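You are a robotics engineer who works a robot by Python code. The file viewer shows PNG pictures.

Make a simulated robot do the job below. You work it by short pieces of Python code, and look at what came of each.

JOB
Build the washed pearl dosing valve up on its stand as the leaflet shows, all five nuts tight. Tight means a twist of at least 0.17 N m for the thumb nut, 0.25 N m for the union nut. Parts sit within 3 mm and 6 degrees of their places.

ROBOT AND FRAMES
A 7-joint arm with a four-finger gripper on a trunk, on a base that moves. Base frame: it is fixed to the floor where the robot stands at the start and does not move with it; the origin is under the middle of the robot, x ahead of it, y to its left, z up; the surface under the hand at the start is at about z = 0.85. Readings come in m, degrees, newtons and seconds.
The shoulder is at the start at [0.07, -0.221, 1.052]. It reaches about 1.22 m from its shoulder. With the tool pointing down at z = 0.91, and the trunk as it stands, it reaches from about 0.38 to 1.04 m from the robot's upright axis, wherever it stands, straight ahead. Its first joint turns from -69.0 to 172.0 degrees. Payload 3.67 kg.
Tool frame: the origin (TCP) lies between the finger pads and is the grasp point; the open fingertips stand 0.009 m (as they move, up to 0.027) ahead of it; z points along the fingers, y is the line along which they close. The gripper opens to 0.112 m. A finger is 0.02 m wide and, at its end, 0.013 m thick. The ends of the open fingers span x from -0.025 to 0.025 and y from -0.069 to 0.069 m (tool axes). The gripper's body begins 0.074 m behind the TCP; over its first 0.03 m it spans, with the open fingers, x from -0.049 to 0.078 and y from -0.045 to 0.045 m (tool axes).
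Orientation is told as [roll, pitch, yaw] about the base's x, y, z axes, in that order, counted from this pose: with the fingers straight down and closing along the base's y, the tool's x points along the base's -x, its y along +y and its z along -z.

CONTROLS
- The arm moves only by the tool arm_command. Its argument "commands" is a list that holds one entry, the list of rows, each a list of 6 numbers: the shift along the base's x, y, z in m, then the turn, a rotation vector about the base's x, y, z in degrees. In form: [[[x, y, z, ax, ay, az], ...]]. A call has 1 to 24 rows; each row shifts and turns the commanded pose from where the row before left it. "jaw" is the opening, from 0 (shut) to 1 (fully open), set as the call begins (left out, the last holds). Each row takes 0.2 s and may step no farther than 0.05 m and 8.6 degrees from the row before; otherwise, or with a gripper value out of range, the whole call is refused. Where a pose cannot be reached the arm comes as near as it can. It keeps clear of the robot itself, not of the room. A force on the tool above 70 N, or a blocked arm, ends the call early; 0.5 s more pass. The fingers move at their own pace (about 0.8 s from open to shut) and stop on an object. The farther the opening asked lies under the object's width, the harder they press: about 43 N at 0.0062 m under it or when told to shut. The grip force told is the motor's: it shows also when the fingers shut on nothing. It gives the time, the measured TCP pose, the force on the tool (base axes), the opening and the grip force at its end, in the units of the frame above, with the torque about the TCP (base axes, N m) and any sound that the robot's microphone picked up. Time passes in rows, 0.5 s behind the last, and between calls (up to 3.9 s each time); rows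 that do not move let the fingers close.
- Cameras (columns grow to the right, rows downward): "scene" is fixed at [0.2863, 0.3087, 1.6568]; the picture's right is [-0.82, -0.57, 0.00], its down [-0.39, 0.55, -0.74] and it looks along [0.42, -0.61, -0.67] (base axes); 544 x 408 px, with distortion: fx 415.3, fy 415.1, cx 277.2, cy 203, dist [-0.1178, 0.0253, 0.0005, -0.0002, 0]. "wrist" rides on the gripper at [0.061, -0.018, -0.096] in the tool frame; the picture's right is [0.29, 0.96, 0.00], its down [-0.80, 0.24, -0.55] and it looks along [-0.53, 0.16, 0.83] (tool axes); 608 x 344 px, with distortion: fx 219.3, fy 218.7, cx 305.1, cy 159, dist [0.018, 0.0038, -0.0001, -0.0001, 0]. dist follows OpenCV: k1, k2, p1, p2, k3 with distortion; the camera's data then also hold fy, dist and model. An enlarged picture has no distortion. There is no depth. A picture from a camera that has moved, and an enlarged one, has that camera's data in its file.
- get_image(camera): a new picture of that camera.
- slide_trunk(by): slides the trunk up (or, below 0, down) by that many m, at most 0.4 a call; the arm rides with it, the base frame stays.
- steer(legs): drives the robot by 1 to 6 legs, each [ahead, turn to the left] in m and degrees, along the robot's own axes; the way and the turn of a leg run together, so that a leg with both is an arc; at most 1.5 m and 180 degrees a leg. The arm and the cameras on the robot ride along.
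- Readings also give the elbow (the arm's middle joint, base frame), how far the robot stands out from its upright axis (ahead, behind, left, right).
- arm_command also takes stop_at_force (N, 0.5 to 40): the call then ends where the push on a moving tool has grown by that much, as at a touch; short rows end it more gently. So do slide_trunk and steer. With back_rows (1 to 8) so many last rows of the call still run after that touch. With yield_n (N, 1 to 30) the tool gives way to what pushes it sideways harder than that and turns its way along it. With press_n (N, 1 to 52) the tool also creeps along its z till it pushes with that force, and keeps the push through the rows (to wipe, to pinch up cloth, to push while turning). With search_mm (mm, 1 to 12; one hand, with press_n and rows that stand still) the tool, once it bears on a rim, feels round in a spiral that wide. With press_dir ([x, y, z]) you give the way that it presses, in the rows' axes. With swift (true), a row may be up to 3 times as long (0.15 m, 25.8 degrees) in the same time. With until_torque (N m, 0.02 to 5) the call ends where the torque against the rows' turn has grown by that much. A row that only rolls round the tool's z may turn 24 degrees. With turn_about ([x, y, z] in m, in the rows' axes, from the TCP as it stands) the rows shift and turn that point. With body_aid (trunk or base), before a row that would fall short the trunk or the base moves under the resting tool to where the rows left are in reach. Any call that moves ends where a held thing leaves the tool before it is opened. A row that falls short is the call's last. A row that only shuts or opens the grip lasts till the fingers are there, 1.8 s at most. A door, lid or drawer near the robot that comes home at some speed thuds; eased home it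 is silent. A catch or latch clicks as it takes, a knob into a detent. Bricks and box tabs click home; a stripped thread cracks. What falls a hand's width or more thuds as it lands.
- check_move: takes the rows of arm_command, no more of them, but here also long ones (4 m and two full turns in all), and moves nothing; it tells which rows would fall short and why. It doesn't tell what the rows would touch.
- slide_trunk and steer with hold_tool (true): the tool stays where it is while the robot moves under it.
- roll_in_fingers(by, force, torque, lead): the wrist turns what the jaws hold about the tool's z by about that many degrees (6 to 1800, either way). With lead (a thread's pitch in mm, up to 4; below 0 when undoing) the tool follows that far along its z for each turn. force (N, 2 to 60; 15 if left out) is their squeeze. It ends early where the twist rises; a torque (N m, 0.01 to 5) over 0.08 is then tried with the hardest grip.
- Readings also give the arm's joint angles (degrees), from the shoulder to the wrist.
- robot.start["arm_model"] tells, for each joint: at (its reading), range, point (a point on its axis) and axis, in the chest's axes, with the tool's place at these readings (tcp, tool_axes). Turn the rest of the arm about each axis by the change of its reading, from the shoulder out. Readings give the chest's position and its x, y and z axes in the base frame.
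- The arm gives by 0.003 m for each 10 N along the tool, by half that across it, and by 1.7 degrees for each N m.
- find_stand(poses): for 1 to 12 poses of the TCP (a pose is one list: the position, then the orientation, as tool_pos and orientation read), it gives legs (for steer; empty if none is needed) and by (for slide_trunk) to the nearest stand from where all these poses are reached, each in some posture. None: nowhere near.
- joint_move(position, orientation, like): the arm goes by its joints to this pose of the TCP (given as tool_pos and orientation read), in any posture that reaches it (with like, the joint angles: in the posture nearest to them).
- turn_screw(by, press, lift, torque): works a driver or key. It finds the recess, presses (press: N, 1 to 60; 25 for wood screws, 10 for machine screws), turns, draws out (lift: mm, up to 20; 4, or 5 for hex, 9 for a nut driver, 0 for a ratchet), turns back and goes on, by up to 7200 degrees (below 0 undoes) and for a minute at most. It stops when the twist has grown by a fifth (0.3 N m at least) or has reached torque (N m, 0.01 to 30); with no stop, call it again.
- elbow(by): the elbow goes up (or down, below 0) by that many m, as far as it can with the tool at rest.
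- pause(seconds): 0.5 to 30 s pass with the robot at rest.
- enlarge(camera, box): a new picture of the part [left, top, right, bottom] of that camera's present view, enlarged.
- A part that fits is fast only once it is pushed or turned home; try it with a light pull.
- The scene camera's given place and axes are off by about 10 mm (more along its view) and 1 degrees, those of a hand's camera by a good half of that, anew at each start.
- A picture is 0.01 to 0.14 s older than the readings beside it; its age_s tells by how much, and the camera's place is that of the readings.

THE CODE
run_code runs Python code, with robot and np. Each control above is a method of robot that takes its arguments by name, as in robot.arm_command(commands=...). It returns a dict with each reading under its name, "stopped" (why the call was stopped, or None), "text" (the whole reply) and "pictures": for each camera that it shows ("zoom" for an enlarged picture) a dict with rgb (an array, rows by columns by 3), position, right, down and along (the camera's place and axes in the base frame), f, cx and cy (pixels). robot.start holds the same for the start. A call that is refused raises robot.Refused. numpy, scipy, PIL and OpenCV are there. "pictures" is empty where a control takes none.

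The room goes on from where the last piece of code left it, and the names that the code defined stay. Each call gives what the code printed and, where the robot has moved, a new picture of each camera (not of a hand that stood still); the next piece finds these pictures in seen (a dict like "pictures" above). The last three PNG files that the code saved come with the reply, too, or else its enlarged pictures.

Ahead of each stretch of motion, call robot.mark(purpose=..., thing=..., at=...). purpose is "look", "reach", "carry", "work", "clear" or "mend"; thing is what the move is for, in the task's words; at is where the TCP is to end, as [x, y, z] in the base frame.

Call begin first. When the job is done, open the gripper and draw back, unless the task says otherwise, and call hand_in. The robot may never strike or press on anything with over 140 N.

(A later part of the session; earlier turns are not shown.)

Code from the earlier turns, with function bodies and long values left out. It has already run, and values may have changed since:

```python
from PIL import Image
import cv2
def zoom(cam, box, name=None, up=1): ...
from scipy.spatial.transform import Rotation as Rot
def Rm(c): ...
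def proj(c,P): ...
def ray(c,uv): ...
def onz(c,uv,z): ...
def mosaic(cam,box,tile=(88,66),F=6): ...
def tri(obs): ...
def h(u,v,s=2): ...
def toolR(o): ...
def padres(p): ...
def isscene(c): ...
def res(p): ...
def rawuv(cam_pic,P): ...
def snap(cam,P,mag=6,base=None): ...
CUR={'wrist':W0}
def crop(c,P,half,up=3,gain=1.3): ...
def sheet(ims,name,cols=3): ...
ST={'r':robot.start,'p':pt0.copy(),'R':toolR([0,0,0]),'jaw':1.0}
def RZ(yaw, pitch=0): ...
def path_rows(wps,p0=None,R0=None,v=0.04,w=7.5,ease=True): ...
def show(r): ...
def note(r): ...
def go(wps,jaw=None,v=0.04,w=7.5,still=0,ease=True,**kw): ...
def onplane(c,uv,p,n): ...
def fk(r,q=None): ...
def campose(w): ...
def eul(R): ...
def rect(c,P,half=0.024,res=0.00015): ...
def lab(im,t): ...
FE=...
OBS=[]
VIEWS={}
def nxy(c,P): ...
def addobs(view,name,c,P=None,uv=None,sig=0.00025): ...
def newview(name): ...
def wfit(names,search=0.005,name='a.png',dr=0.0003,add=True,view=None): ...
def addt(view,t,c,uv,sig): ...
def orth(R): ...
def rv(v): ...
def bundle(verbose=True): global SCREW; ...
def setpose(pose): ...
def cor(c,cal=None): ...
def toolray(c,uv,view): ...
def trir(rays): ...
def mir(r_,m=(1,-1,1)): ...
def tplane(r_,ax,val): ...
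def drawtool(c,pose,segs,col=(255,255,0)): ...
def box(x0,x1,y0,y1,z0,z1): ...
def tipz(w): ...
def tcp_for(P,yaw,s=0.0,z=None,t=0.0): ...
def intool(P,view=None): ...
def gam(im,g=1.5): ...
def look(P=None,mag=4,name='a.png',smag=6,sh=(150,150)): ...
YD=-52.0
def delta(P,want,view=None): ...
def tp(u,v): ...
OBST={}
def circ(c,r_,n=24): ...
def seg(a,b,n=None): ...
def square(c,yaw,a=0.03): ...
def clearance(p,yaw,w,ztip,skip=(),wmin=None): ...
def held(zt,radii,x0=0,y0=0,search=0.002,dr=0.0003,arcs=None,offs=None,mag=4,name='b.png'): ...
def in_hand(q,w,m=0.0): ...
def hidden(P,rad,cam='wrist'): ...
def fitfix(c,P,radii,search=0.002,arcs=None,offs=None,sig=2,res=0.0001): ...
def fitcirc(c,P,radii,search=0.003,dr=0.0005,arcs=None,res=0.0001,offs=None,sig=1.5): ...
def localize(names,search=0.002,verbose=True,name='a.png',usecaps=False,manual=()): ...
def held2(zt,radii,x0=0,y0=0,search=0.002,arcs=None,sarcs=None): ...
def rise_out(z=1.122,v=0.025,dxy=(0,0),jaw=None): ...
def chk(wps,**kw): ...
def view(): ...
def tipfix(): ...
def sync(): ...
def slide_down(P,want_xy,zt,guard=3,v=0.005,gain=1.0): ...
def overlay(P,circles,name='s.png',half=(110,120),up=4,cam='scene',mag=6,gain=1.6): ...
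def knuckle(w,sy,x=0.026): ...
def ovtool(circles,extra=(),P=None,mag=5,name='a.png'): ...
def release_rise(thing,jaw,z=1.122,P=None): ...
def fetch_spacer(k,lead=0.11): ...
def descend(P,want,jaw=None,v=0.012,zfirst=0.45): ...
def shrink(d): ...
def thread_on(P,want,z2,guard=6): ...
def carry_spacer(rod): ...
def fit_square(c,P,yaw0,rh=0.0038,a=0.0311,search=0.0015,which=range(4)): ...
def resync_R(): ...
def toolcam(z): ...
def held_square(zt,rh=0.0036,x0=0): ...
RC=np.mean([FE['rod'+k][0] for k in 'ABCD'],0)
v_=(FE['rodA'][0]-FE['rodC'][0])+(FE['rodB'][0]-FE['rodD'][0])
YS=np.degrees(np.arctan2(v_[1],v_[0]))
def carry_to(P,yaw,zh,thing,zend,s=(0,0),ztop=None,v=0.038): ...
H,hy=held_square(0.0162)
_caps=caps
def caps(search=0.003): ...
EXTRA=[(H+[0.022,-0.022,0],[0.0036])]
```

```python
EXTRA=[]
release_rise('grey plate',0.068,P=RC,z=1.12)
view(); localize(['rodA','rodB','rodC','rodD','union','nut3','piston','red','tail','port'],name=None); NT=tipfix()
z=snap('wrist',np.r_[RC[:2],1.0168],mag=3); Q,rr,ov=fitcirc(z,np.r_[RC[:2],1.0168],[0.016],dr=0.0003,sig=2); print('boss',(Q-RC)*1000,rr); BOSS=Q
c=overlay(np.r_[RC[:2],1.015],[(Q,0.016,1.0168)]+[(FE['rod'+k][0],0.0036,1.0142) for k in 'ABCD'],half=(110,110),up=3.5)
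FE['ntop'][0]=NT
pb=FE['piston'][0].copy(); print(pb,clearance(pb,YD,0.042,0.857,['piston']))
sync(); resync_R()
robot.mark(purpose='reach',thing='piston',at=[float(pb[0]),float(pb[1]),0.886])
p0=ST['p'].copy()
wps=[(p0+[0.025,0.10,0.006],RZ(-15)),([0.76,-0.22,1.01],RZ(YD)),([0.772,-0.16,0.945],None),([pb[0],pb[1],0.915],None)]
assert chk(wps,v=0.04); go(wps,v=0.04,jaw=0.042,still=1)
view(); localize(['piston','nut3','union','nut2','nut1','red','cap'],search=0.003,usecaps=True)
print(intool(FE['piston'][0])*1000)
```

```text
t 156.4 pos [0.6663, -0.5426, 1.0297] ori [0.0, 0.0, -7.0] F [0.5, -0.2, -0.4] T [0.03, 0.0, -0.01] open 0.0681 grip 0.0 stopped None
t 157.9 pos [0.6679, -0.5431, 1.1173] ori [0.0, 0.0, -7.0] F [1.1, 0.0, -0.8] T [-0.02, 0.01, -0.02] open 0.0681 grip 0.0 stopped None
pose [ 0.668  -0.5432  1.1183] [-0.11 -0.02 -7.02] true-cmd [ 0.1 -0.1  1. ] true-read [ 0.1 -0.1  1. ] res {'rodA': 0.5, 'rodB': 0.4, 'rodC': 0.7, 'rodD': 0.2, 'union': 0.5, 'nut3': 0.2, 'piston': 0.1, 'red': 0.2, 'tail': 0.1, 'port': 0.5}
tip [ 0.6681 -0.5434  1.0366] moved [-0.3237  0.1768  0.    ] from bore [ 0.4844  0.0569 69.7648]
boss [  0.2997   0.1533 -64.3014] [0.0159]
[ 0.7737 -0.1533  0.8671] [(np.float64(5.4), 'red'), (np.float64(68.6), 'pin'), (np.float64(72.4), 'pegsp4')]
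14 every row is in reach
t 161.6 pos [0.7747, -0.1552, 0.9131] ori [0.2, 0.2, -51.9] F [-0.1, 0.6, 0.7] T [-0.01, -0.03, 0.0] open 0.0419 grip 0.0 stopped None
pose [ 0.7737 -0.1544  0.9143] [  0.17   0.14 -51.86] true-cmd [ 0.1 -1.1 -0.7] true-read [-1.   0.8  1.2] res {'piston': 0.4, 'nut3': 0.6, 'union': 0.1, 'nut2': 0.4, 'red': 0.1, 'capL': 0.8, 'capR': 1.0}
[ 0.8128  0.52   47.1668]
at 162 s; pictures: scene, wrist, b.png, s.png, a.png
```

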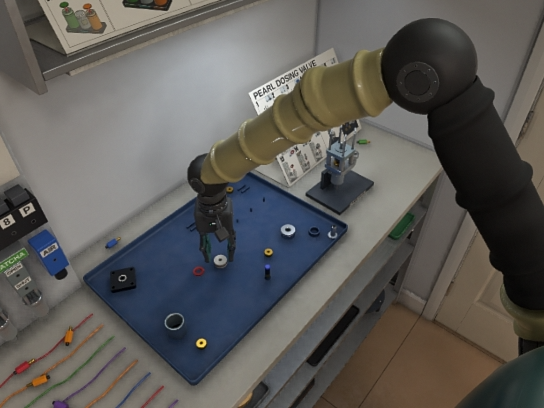

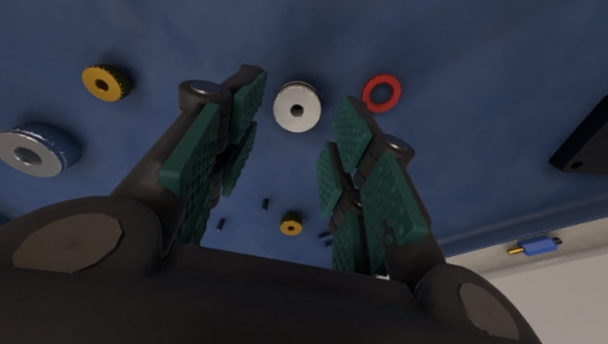

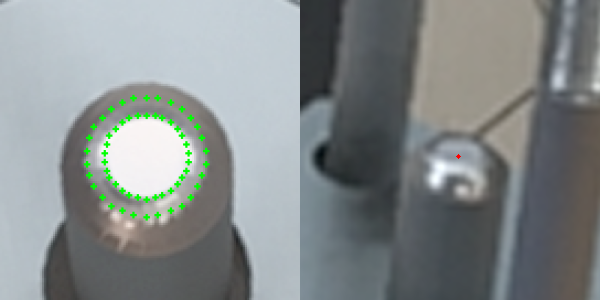

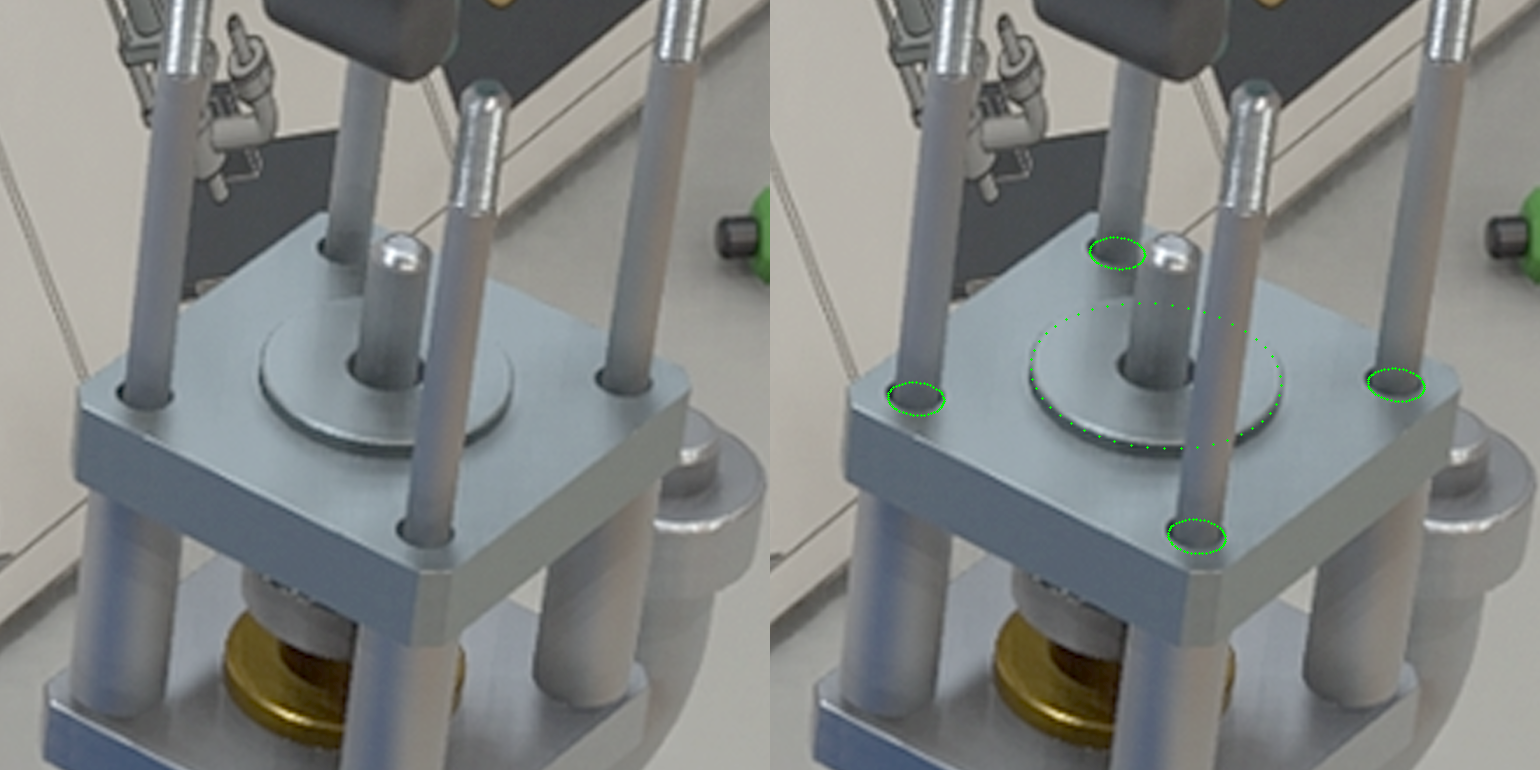

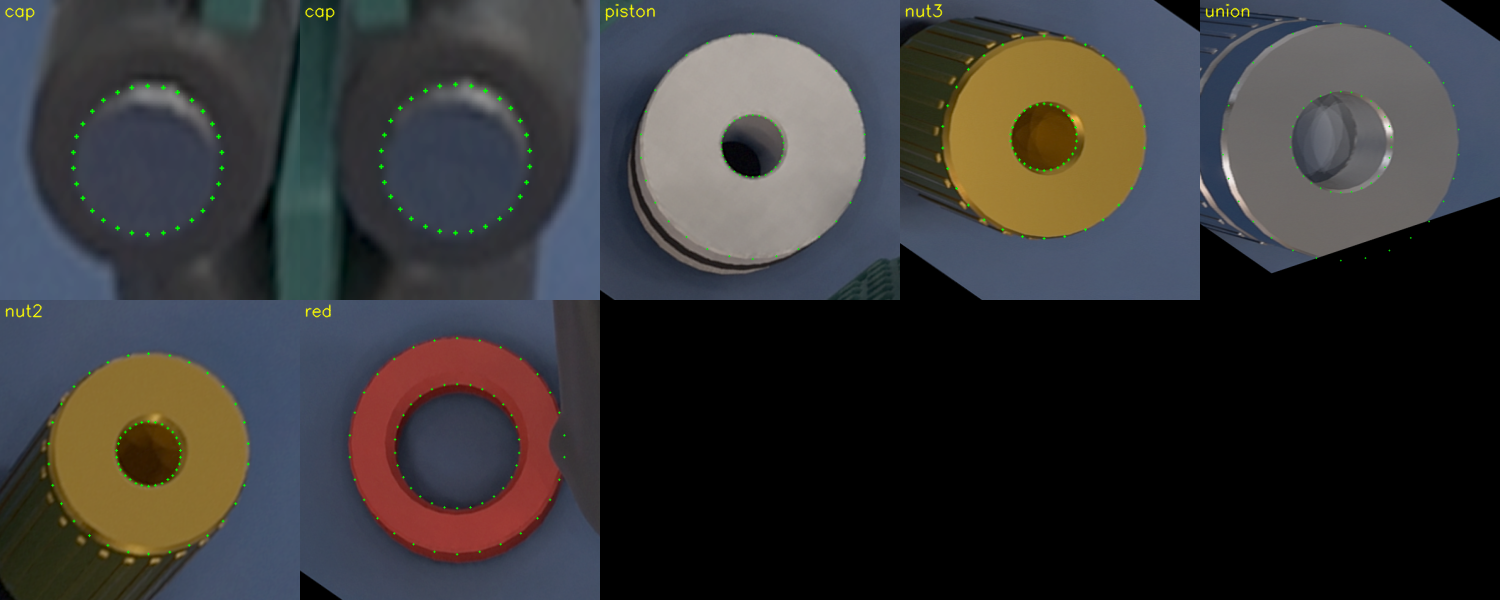

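```python
def descend(P,want,jaw=None,v=0.012,zfirst=0.45,yaw=None):
    sync(); resync_R(); d=delta(P,want); ds=shrink(d); p0=ST['p'].copy(); print('shift',d*1000)
    yaw=round(eul(ST['R'])[2]) if yaw is None else yaw
    r=go([(p0+[ds[0],ds[1],d[2]*zfirst],RZ(yaw)),(p0+ds,None)],v=v,jaw=jaw); ST['p']=p0+d; return r
r=descend(FE['piston'][0],[0,0,0.0183],jaw=0.039,yaw=YD)
r=go([(ST['p'],None)],jaw=0.0275,still=1)
view(); H=held(0.0183,[0.0158,0.0048],dr=0.0003)
assert r['gripper_force']>4 and abs(H[0])<0.002
del OBST['piston']
r=carry_to(FE['ntop'][0],YD,1.118,'piston',1.049)
view(); localize(['rodB','nut1','nut2','union','nut3'],usecaps=True)
H=held2(0.0183,[0.0158,0.0048])
for k in ['ntop','rodA','rodD']: print(k,intool(FE[k][0])*1000)
```

```text
shift [ -0.0711   1.0678 -28.8631]
t 162.9 pos [0.7725, -0.1536, 0.8859] ori [0.2, 0.2, -51.9] F [0.3, 0.3, -0.5] T [0.03, 0.01, -0.02] open 0.0388 grip 0.1 stopped None
t 163.6 pos [0.7726, -0.1538, 0.8859] ori [-0.4, 0.2, -52.0] F [-0.4, 0.5, 0.5] T [-0.01, 0.04, -0.02] open 0.0298 grip 9.3 stopped None
held at [ 0.4459 -0.1515 18.3   ] [15.8301  4.4261]
16 every row is in reach
t 167.9 pos [0.6683, -0.5429, 1.1198] ori [-0.3, 0.0, -51.9] F [0.8, -0.3, 0.5] T [0.01, -0.01, -0.02] open 0.0298 grip 9.6 stopped None
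pose [ 0.6679 -0.5426  1.1192] [ -0.15   0.02 -51.89] true-cmd [-0.2  0.8  1.2] true-read [-0.4  0.3 -0.6] res {'rodB': 0.4, 'nut1': 0.3, 'nut2': 0.3, 'capL': 0.7, 'capR': 0.6}
held: wrist [ 0.438   0.1045 18.2999] scene [ 0.7611  0.2203 18.2997] both [ 0.3072  0.1195 18.5792] [0.0102 0.0102]
ntop [-0.7825 -0.1684 82.5675]
rodA [-0.5111 30.4777 38.0317]
rodD [ -0.3828 -31.8481  38.1053]
at 168 s; pictures: scene, wrist, a.png, b.png
```

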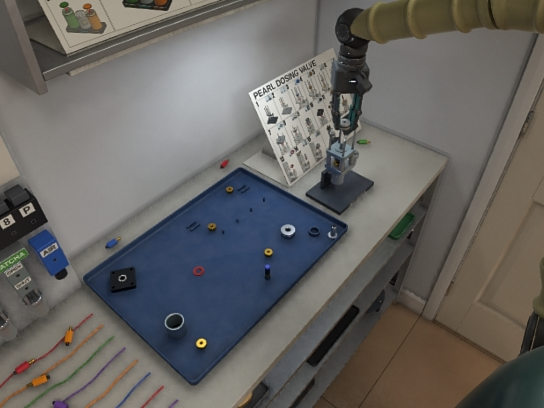

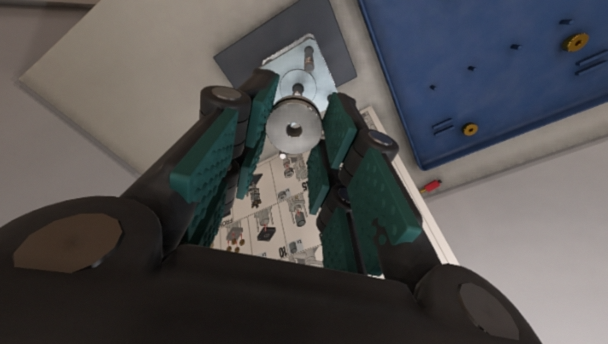

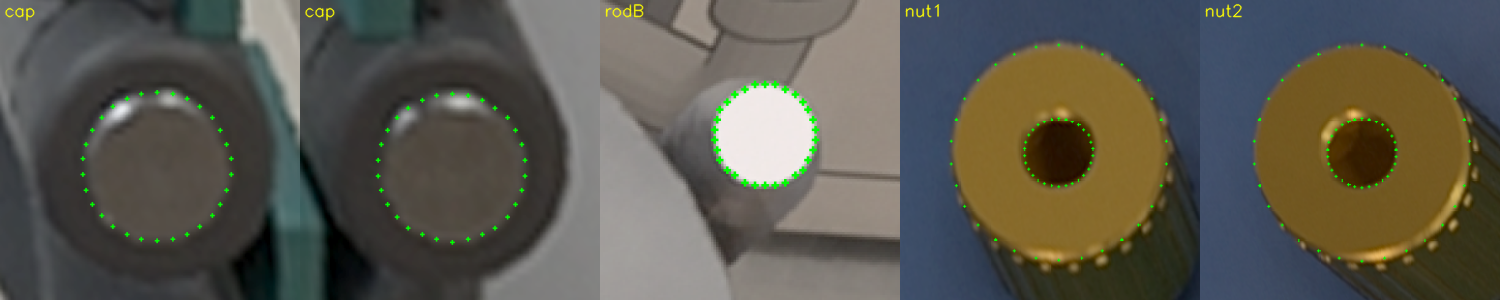

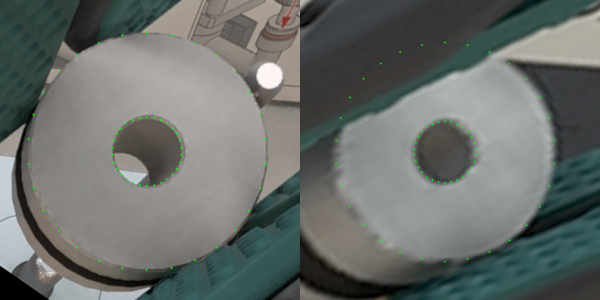

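```python
r=thread_on(FE['ntop'][0],(0.0001,0.0001),1.046,guard=6)
view(); localize(['rodB','nut1','nut2'],usecaps=True,name=None)
for k in ['ntop','rodA','rodD']: print(k,intool(FE[k][0])*1000)
wc,sc=look(None,mag=3,smag=6)
```

```text
need [ 0.3335 -0.86    0.    ] shift [ 0.1934 -0.4988  0.    ]
t 172.2 pos [0.6672, -0.5413, 1.0505] ori [-0.3, -0.1, -51.9] F [0.2, -0.4, 1.9] T [-0.04, 0.0, -0.01] open 0.0298 grip 9.3 stopped stopped in row 18: the force on the tool changed by as much as was asked; the commanded pose now lies on the row's line, as far along as the tool got
pose [ 0.6669 -0.5421  1.0514] [ -0.17  -0.15 -51.9 ] true-cmd [-0.3 -0.8  0.9] true-read [-0.3 -0.8  0.9] res {'rodB': 0.5, 'nut1': 0.3, 'capL': 0.6, 'capR': 0.7}
ntop [-1.7209  0.1843 14.8456]
rodA [ -1.5742  30.8137 -29.7023]
rodD [ -1.4627 -31.5122 -29.6057]
at 172 s; pictures: scene, wrist, w.png, s.png
```

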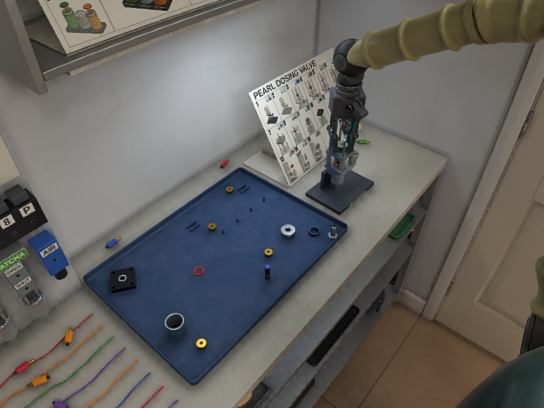

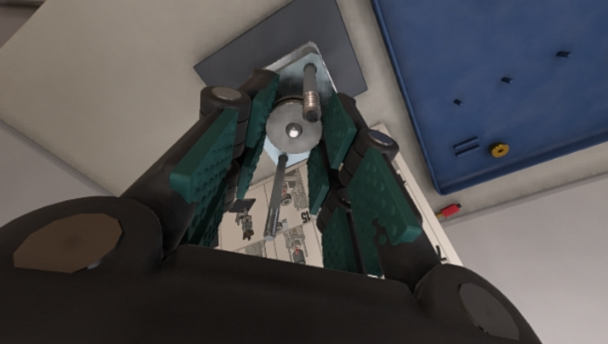

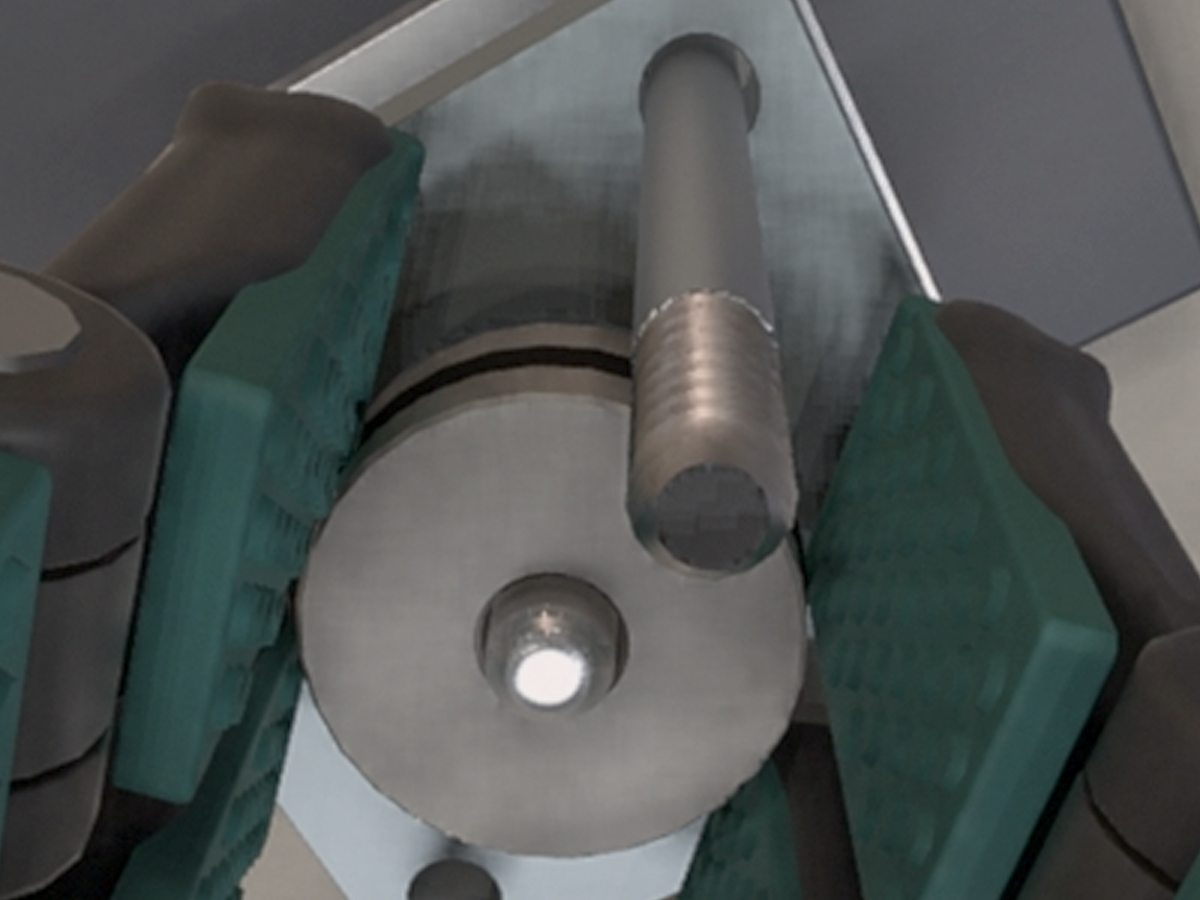

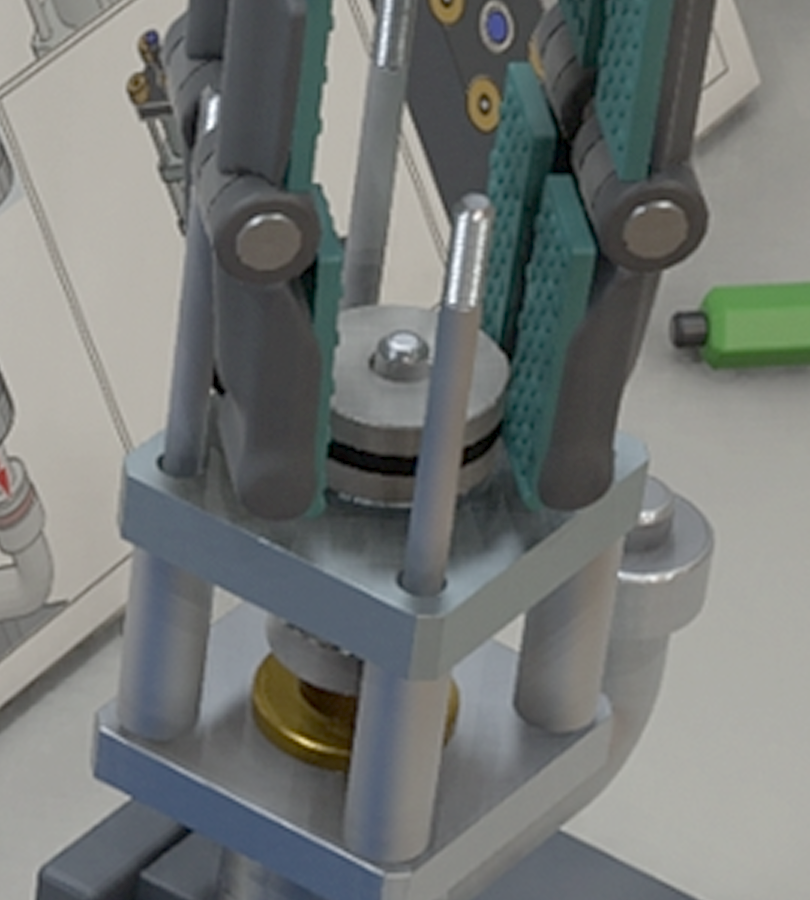

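```python
sync(); d=np.r_[(BOSS-VIEWS[CUR['name']]['pose'][0])[:2],0]; print(d)
r=go([(ST['p']+shrink(d),None)],still=1)
view(); localize(['rodB','nut1','nut2'],usecaps=True,name=None)
release_rise('piston',0.037,P=RC,z=1.122)
view(); localize(['rodB','nut1','nut2'],usecaps=True,name=None)
Pp=np.r_[RC[:2],1.0308]
zw=snap('wrist',Pp,mag=4); Qw,rw,o1=fitcirc(zw,Pp,[0.0159],search=0.002,dr=0.0002,sig=2)
zs_=snap('scene',Pp); Qs,rs,o2=fitcirc(zs_,Pp,[0.0159],search=0.004,dr=0.0002,sig=2)
PT,e=tri([(zw,proj(zw,Qw)[0]),(zs_,proj(zs_,Qs)[0])]); print('piston top',PT,(PT-BOSS)*1000,e); sheet([o1,o2],'b.png',2)
c=overlay(np.r_[RC[:2],1.022],[(BOSS,0.016,1.0168),(BOSS,0.016,1.0308)],half=(100,100),up=4)
# the tube, from the scene camera
P=FE['tube'][0].copy(); z=snap('scene',P-[0,0,0.02]); c=crop(z,P-[0,0,0.02],(100,120),up=4,gain=1.8); im=c['rgb'].copy(); t=np.linspace(0,2*np.pi,60)
Q,rr,ov=fitcirc(z,P,[0.02,0.018],dr=0.0004); uv=proj(z,Q)[0]
for zt_,col in [(0.898,(255,0,0)),(0.9035,(0,255,0))]:
    Q=onz(z,uv,zt_); print(Q)
    for u in proj(c,np.c_[Q[0]+0.02*np.cos(t),Q[1]+0.02*np.sin(t),np.full(60,0.8538)]): cv2.circle(im,tuple(np.int32(np.round(u))),1,col,-1)
Image.fromarray(im).save('a.png')
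```

```text
[ 0.001  -0.0011  0.    ]
t 172.6 pos [0.6685, -0.544, 1.0518] ori [-0.3, 0.1, -51.9] F [-0.4, -0.1, 1.1] T [0.06, 0.05, 0.03] open 0.0298 grip 10.2 stopped None
pose [ 0.6677 -0.5436  1.0513] [ -0.15   0.03 -51.9 ] true-cmd [ 0.2 -0.8 -0.2] true-read [-0.8  0.4 -0.5] res {'rodB': 0.4, 'nut1': 0.3, 'capL': 0.8, 'capR': 0.7}
t 173.2 pos [0.6673, -0.5449, 1.0488] ori [-0.1, 0.4, -51.8] F [-0.9, 0.0, 0.8] T [0.04, -0.05, 0.0] open 0.0373 grip 0.1 stopped None
t 174.4 pos [0.6673, -0.5428, 1.1224] ori [0.0, 0.4, -51.8] F [0.3, 0.1, 0.8] T [0.06, 0.02, 0.03] open 0.0373 grip 0.1 stopped None
pose [ 0.6679 -0.5439  1.1224] [ -0.05   0.3  -51.88] true-cmd [ 0.6 -1.1 -0. ] true-read [ 0.6 -1.1 -0. ] res {'rodB': 0.2, 'nut1': 0.5, 'nut2': 0.2, 'capL': 0.3, 'capR': 0.5}
piston top [ 0.6674 -0.5429  1.0326] [-0.4238  0.3419 15.8465] [0.0003 0.0003]
[0.7255 0.047  0.898 ]
[0.7224 0.0488 0.9035]
at 174 s; pictures: scene, wrist, b.png, s.png, a.png
```

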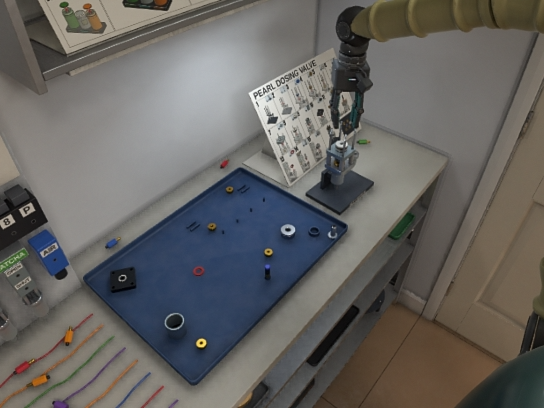

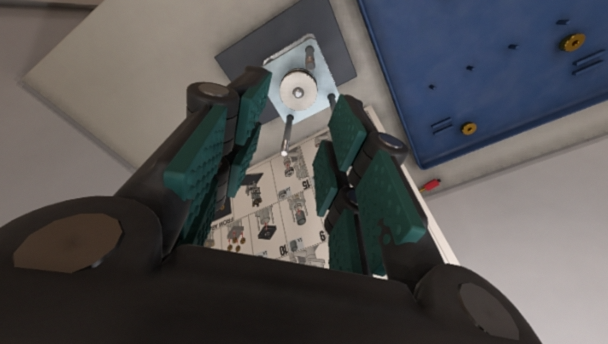

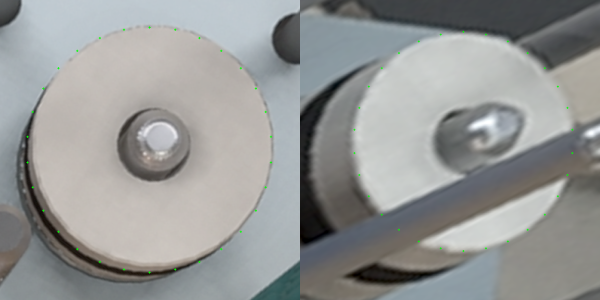

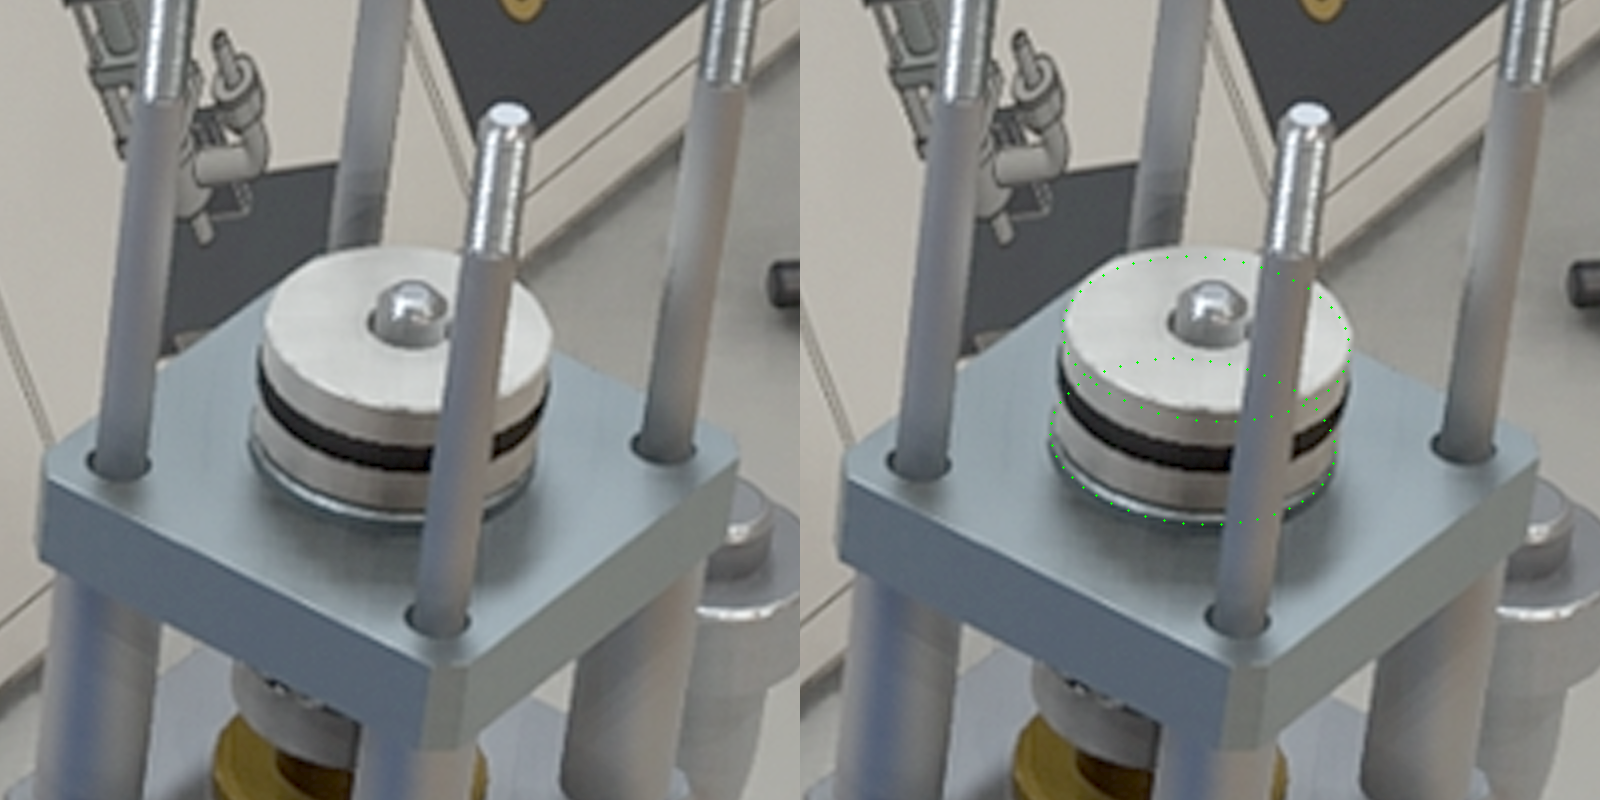

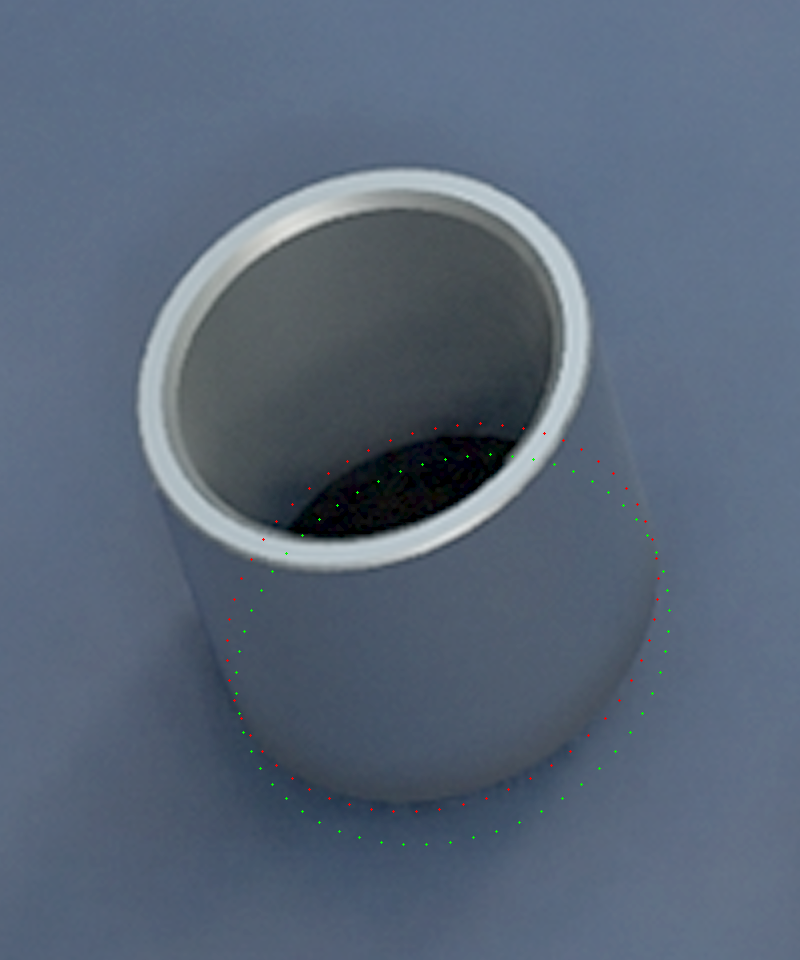

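```python
FE['tube'][0]=np.array([0.726,0.0467,0.897]); FE['tube'][1]=[0.020,0.018]; OBS[:]=[o for o in OBS if o[1]!='tube']
pb=FE['tube'][0].copy(); print(clearance(pb,YD,0.052,0.880,['tube']))
sync(); resync_R()
robot.mark(purpose='reach',thing='cylinder tube',at=[float(pb[0]),float(pb[1]),0.910])
p0=ST['p'].copy()
wps=[(p0+[0.015,0.10,0.004],RZ(YD)),([0.72,-0.12,1.04],None),([0.726,0.025,0.975],None),([pb[0],pb[1],0.945],None)]
ok=chk(wps+[([pb[0],pb[1],0.91],None)],v=0.045)
if ok:
    go(wps,v=0.045,jaw=0.052,still=1)
    view(); localize(['tube','nut3','nut4','red','cap','pin'],search=0.003,usecaps=True)
    print(intool(FE['tube'][0])*1000); print(ST['r']['text'])
```

```text
[(np.float64(187.7), 'pin'), (np.float64(399.5), 'tail')]
16 every row is in reach
t 178.4 pos [0.7283, 0.0465, 0.9466] ori [-0.1, -0.2, -51.9] F [-0.2, 0.1, -0.4] T [0.02, -0.01, 0.02] open 0.0519 grip 0.0 stopped None
pose [0.7265 0.0466 0.9466] [ -0.12  -0.3  -51.88] true-cmd [ 0.5 -0.1  1.6] true-read [-1.8  0.1 -0. ] res {'tube': 1.1, 'nut4': 0.6, 'red': 0.5, 'pin': 0.1, 'capL': 1.8, 'capR': 1.8}
[ 0.6206 -0.2596 49.5934]
t: 178.4
tool_pos: [0.7283, 0.0465, 0.9466]
orientation: [-0.1, -0.2, -51.9]
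ft_force: [-0.2, 0.1, -0.4]
torque: [0.02, -0.01, 0.02]
opening: 0.0519
gripper_force: 0.0
joint angles: [146.9, -11.4, 19.7, 96.7, -2.4, -48.6, 76.1]
elbow: [0.3746, -0.1068, 1.4569]
joints allow a turn about the tool's z of: [10.0, -290.0]
trunk travel left (down, up): [-0.5, 0.34]
robot x, y, heading: [-0.0009, -0.0, -0.4]
stands out: [0.795, 0.28, 0.3, 0.301]
chest position: [-0.0, 0.0008, 1.0509]
chest axes: [[1.0, 0.0001, -0.0003], [-0.0001, 1.0, 0.0003], [0.0003, -0.0003, 1.0]]
at 178 s; pictures: scene, wrist, a.png
```

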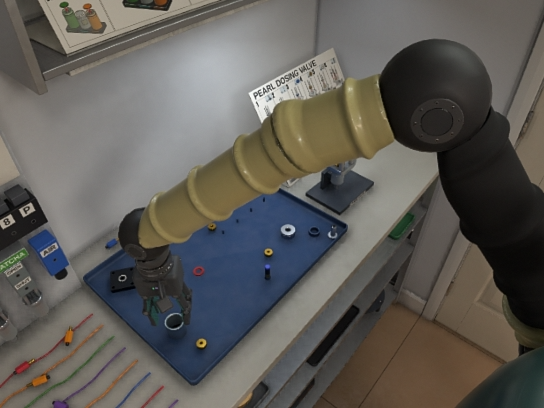

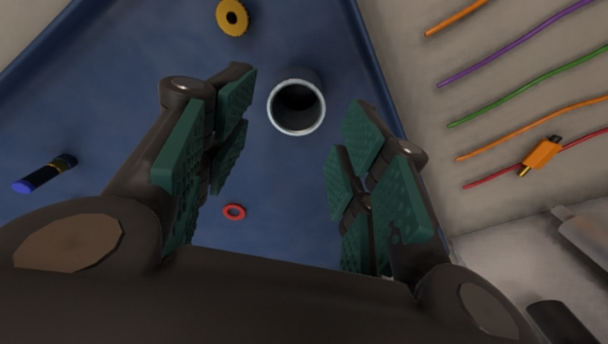

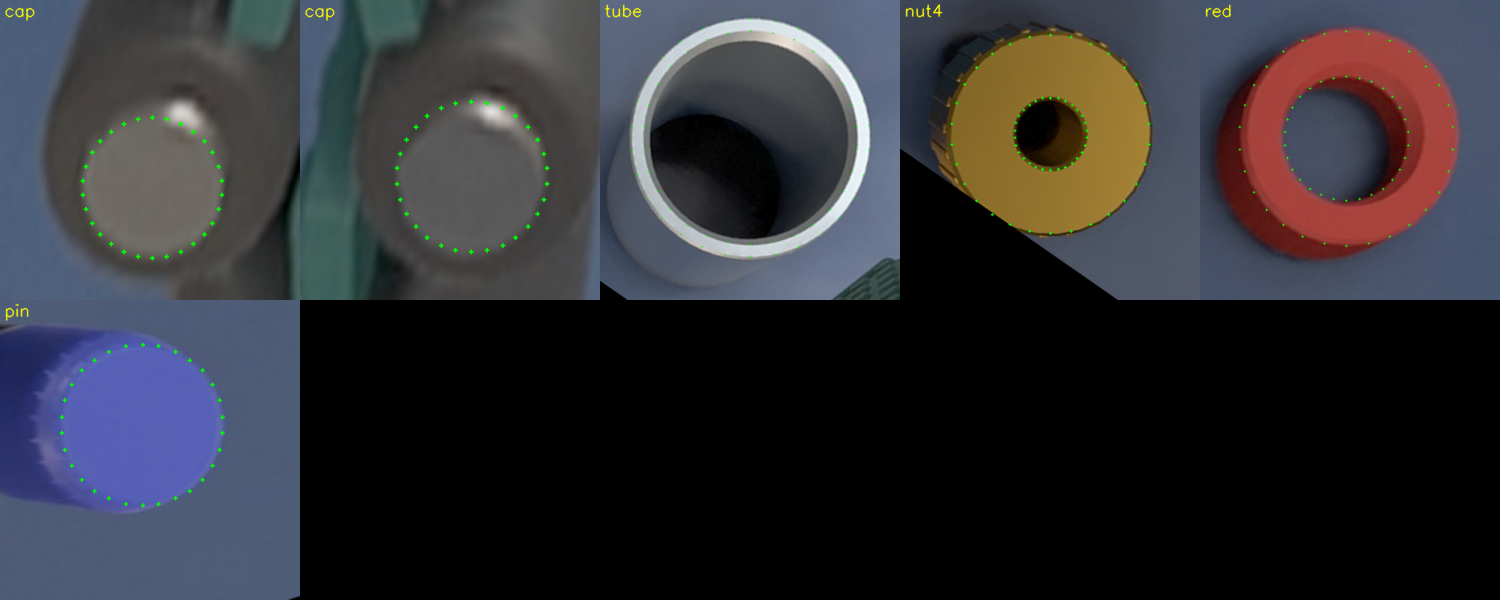

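```python
r=descend(FE['tube'][0],[0,0,0.012],jaw=0.048,yaw=YD)
r=go([(ST['p'],None)],jaw=0.035,still=1)
view(); H=held(0.012,[0.020,0.018],dr=0.0003,mag=3)
assert r['gripper_force']>4 and abs(H[0])<0.002
del OBST['tube']
r=carry_to(PT,YD,1.118,'cylinder tube',1.069,ztop=1.158,v=0.04)
view(); localize(['rodB','nut1','nut2','union','nut3'],usecaps=True)
H=held2(0.012,[0.020,0.018])
print('piston',intool(PT)*1000,'boss',intool(BOSS)*1000,'rodA',intool(FE['rodA'][0])*1000)
ovtool([(0,0,0.02,H[2]),(0,0,0.02,H[2]+0.043)],[(PT,0.016)],name='s.png',mag=2.5)
```

```text
shift [ -0.5305   0.1257 -37.5955]
t 179.7 pos [0.7247, 0.0469, 0.9088] ori [-0.1, 0.0, -52.3] F [-0.1, 0.3, 0.6] T [0.03, 0.02, 0.02] open 0.0478 grip 0.1 stopped None
t 181.1 pos [0.7248, 0.0459, 0.91] ori [-0.1, 0.0, -52.3] F [-0.7, 0.5, 2.3] T [-0.05, 0.0, -0.01] open 0.0394 grip 23.9 stopped None
held at [ 0.3915 -0.1309 12.    ] [19.5688 17.608 ]
20 every row is in reach
t 186.0 pos [0.6656, -0.5462, 1.1167] ori [0.1, 0.1, -52.4] F [-0.5, -0.5, -1.1] T [-0.03, -0.02, 0.01] open 0.0394 grip 24.3 stopped None
pose [ 0.6663 -0.5453  1.1169] [  0.22   0.1  -52.41] true-cmd [-1.2 -2.4 -1.1] true-read [0.7 0.9 0.2] res {'rodB': 5.0, 'nut1': 0.6, 'nut2': 0.1, 'capL': 0.4, 'capR': 2.0}
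held: wrist [ 0.3917 -0.0999 12.0003] scene [ 3.0714  1.3723 12.0107] both [-1.0296  0.2571 14.6163] [0.1336 0.1336]
piston [ 1.0285  2.0356 84.237 ] boss [  0.4711   2.1018 100.0829] rodA [ 0.8633 33.1698 35.9481]
at 186 s; pictures: scene, wrist, a.png, b.png, s.png
```

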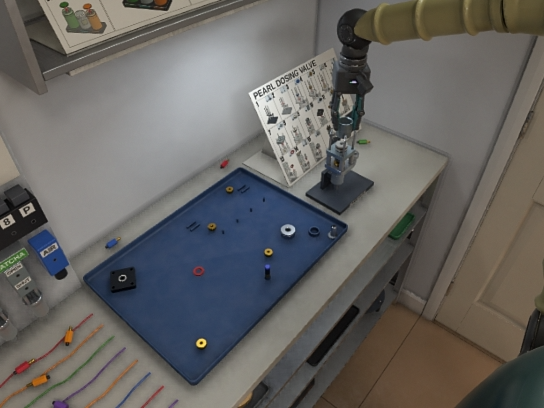

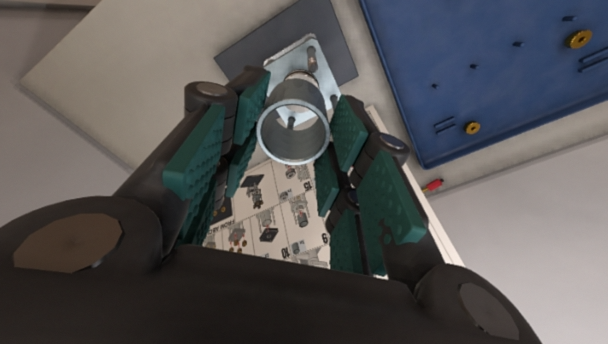

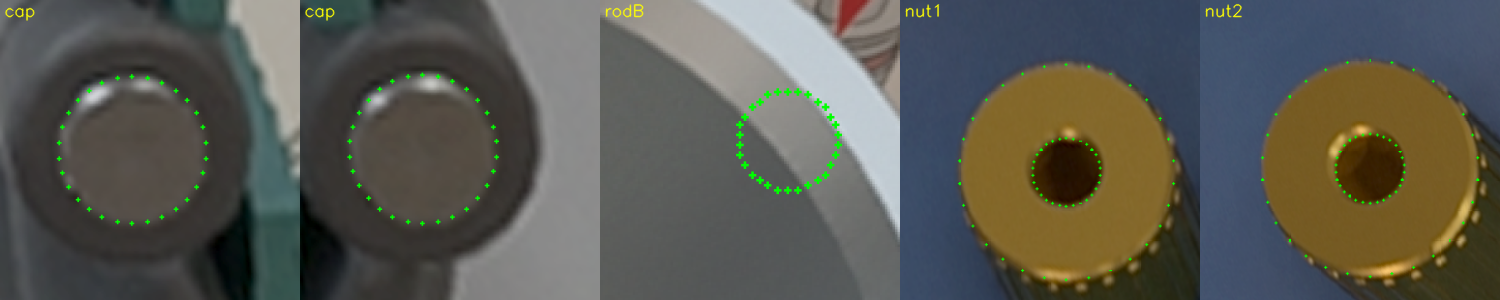

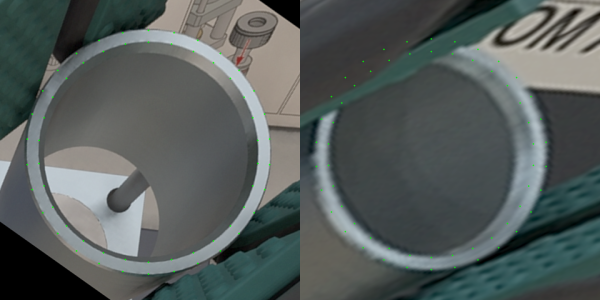

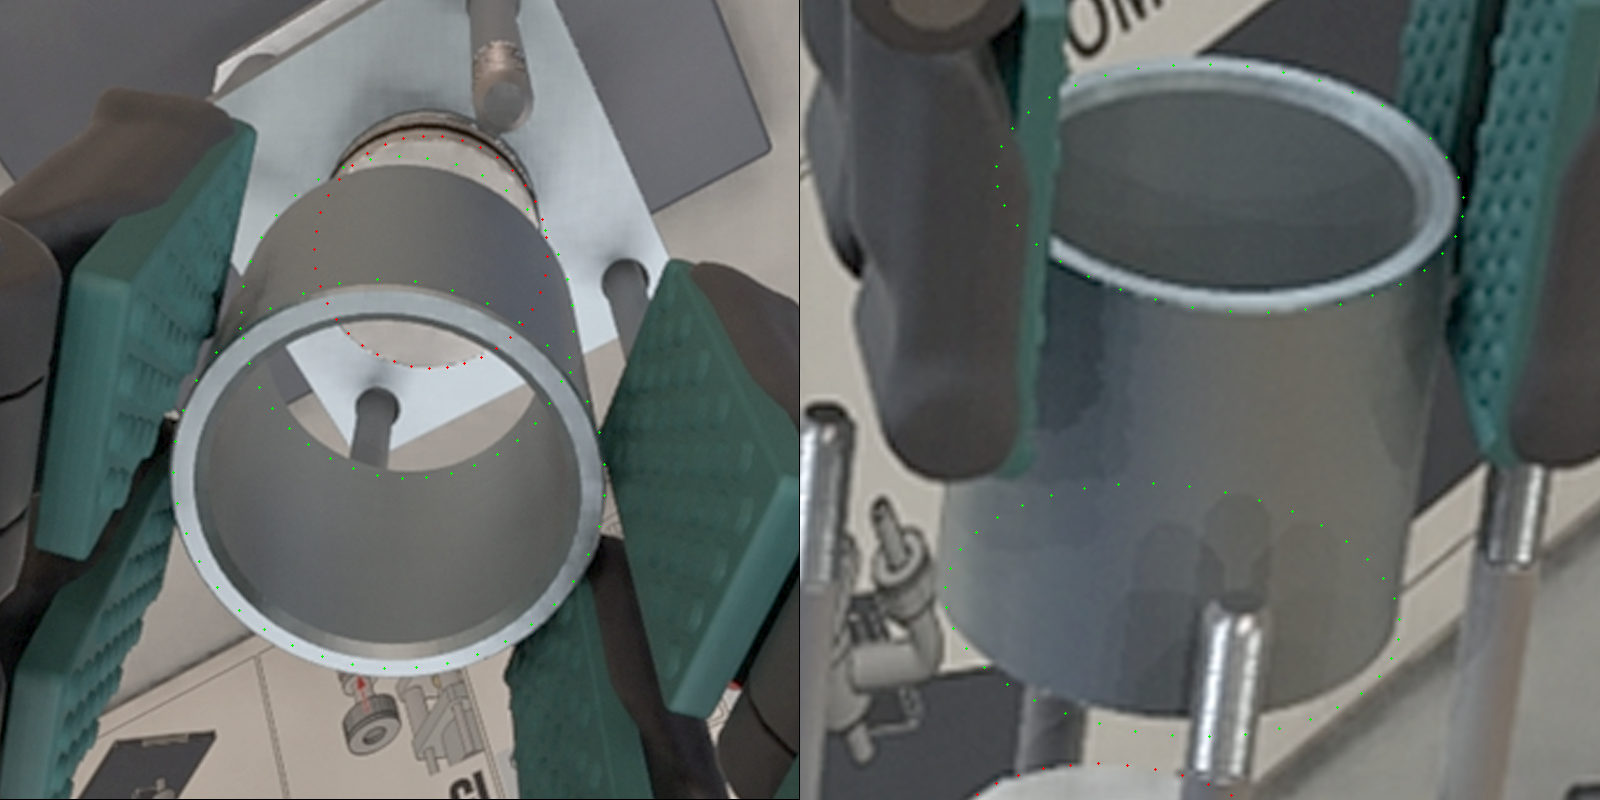

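```python
def thread_on(P,want,z2,guard=6,yaw=None):
    p,R=VIEWS[CUR['name']]['pose']; R2=R if yaw is None else RZ(yaw); q=intool(P)
    d0=np.array(P)-(p+R2@np.array([want[0],want[1],q[2]])); d0[2]=0; d=shrink(d0); p0=p.copy(); print('need',d0*1000,'shift',d*1000)
    rot=np.degrees(Rot.from_matrix(R2@R.T).as_rotvec())
    rows=[list(map(float,np.r_[d,rot]))]+[[0,0,-0.001,0,0,0]]+[[0,0,-0.003,0,0,0]]+[[0,0,-0.004,0,0,0]]*2
    rest=z2-(p[2]-0.012); n=min(19,max(1,int(np.ceil(-rest/0.005)))); rows+=[[0,0,float(rest/n),0,0,0]]*n
    r=robot.arm_command(commands=[rows],stop_at_force=guard)
    ST['p']=np.array(r['tool_pos']) if r['stopped'] else p0+d0+[0,0,z2-p[2]]; ST['R']=R2
    note(r); show(r); return r
r=thread_on(np.r_[0.5*(PT+BOSS)[:2],PT[2]],(0,0),1.066,guard=8,yaw=YD)
view(); localize(['nut1','nut2'],usecaps=True,name=None)
print('boss',intool(BOSS)*1000)
wc,sc=look(None,mag=2.5,smag=6)
```

```text
need [1.3643 2.2014 0.    ] shift [0.8375 1.3514 0.    ]
t 189.4 pos [0.6682, -0.5424, 1.072] ori [0.0, 0.0, -51.7] F [0.4, -0.9, 0.9] T [-0.02, 0.0, -0.02] open 0.0394 grip 24.4 stopped stopped in row 13: the force on the tool changed by as much as was asked; the commanded pose now lies on the row's line, as far along as the tool got
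pose [ 0.6682 -0.5429  1.0713] [  0.08  -0.07 -51.76] true-cmd [-0.  -0.5 -0.7] true-read [-0.  -0.5 -0.7] res {'nut1': 0.4, 'capL': 1.0, 'capR': 0.5}
boss [-0.0397 -0.5188 54.4833]
at 189 s; pictures: scene, wrist, w.png, s.png
```

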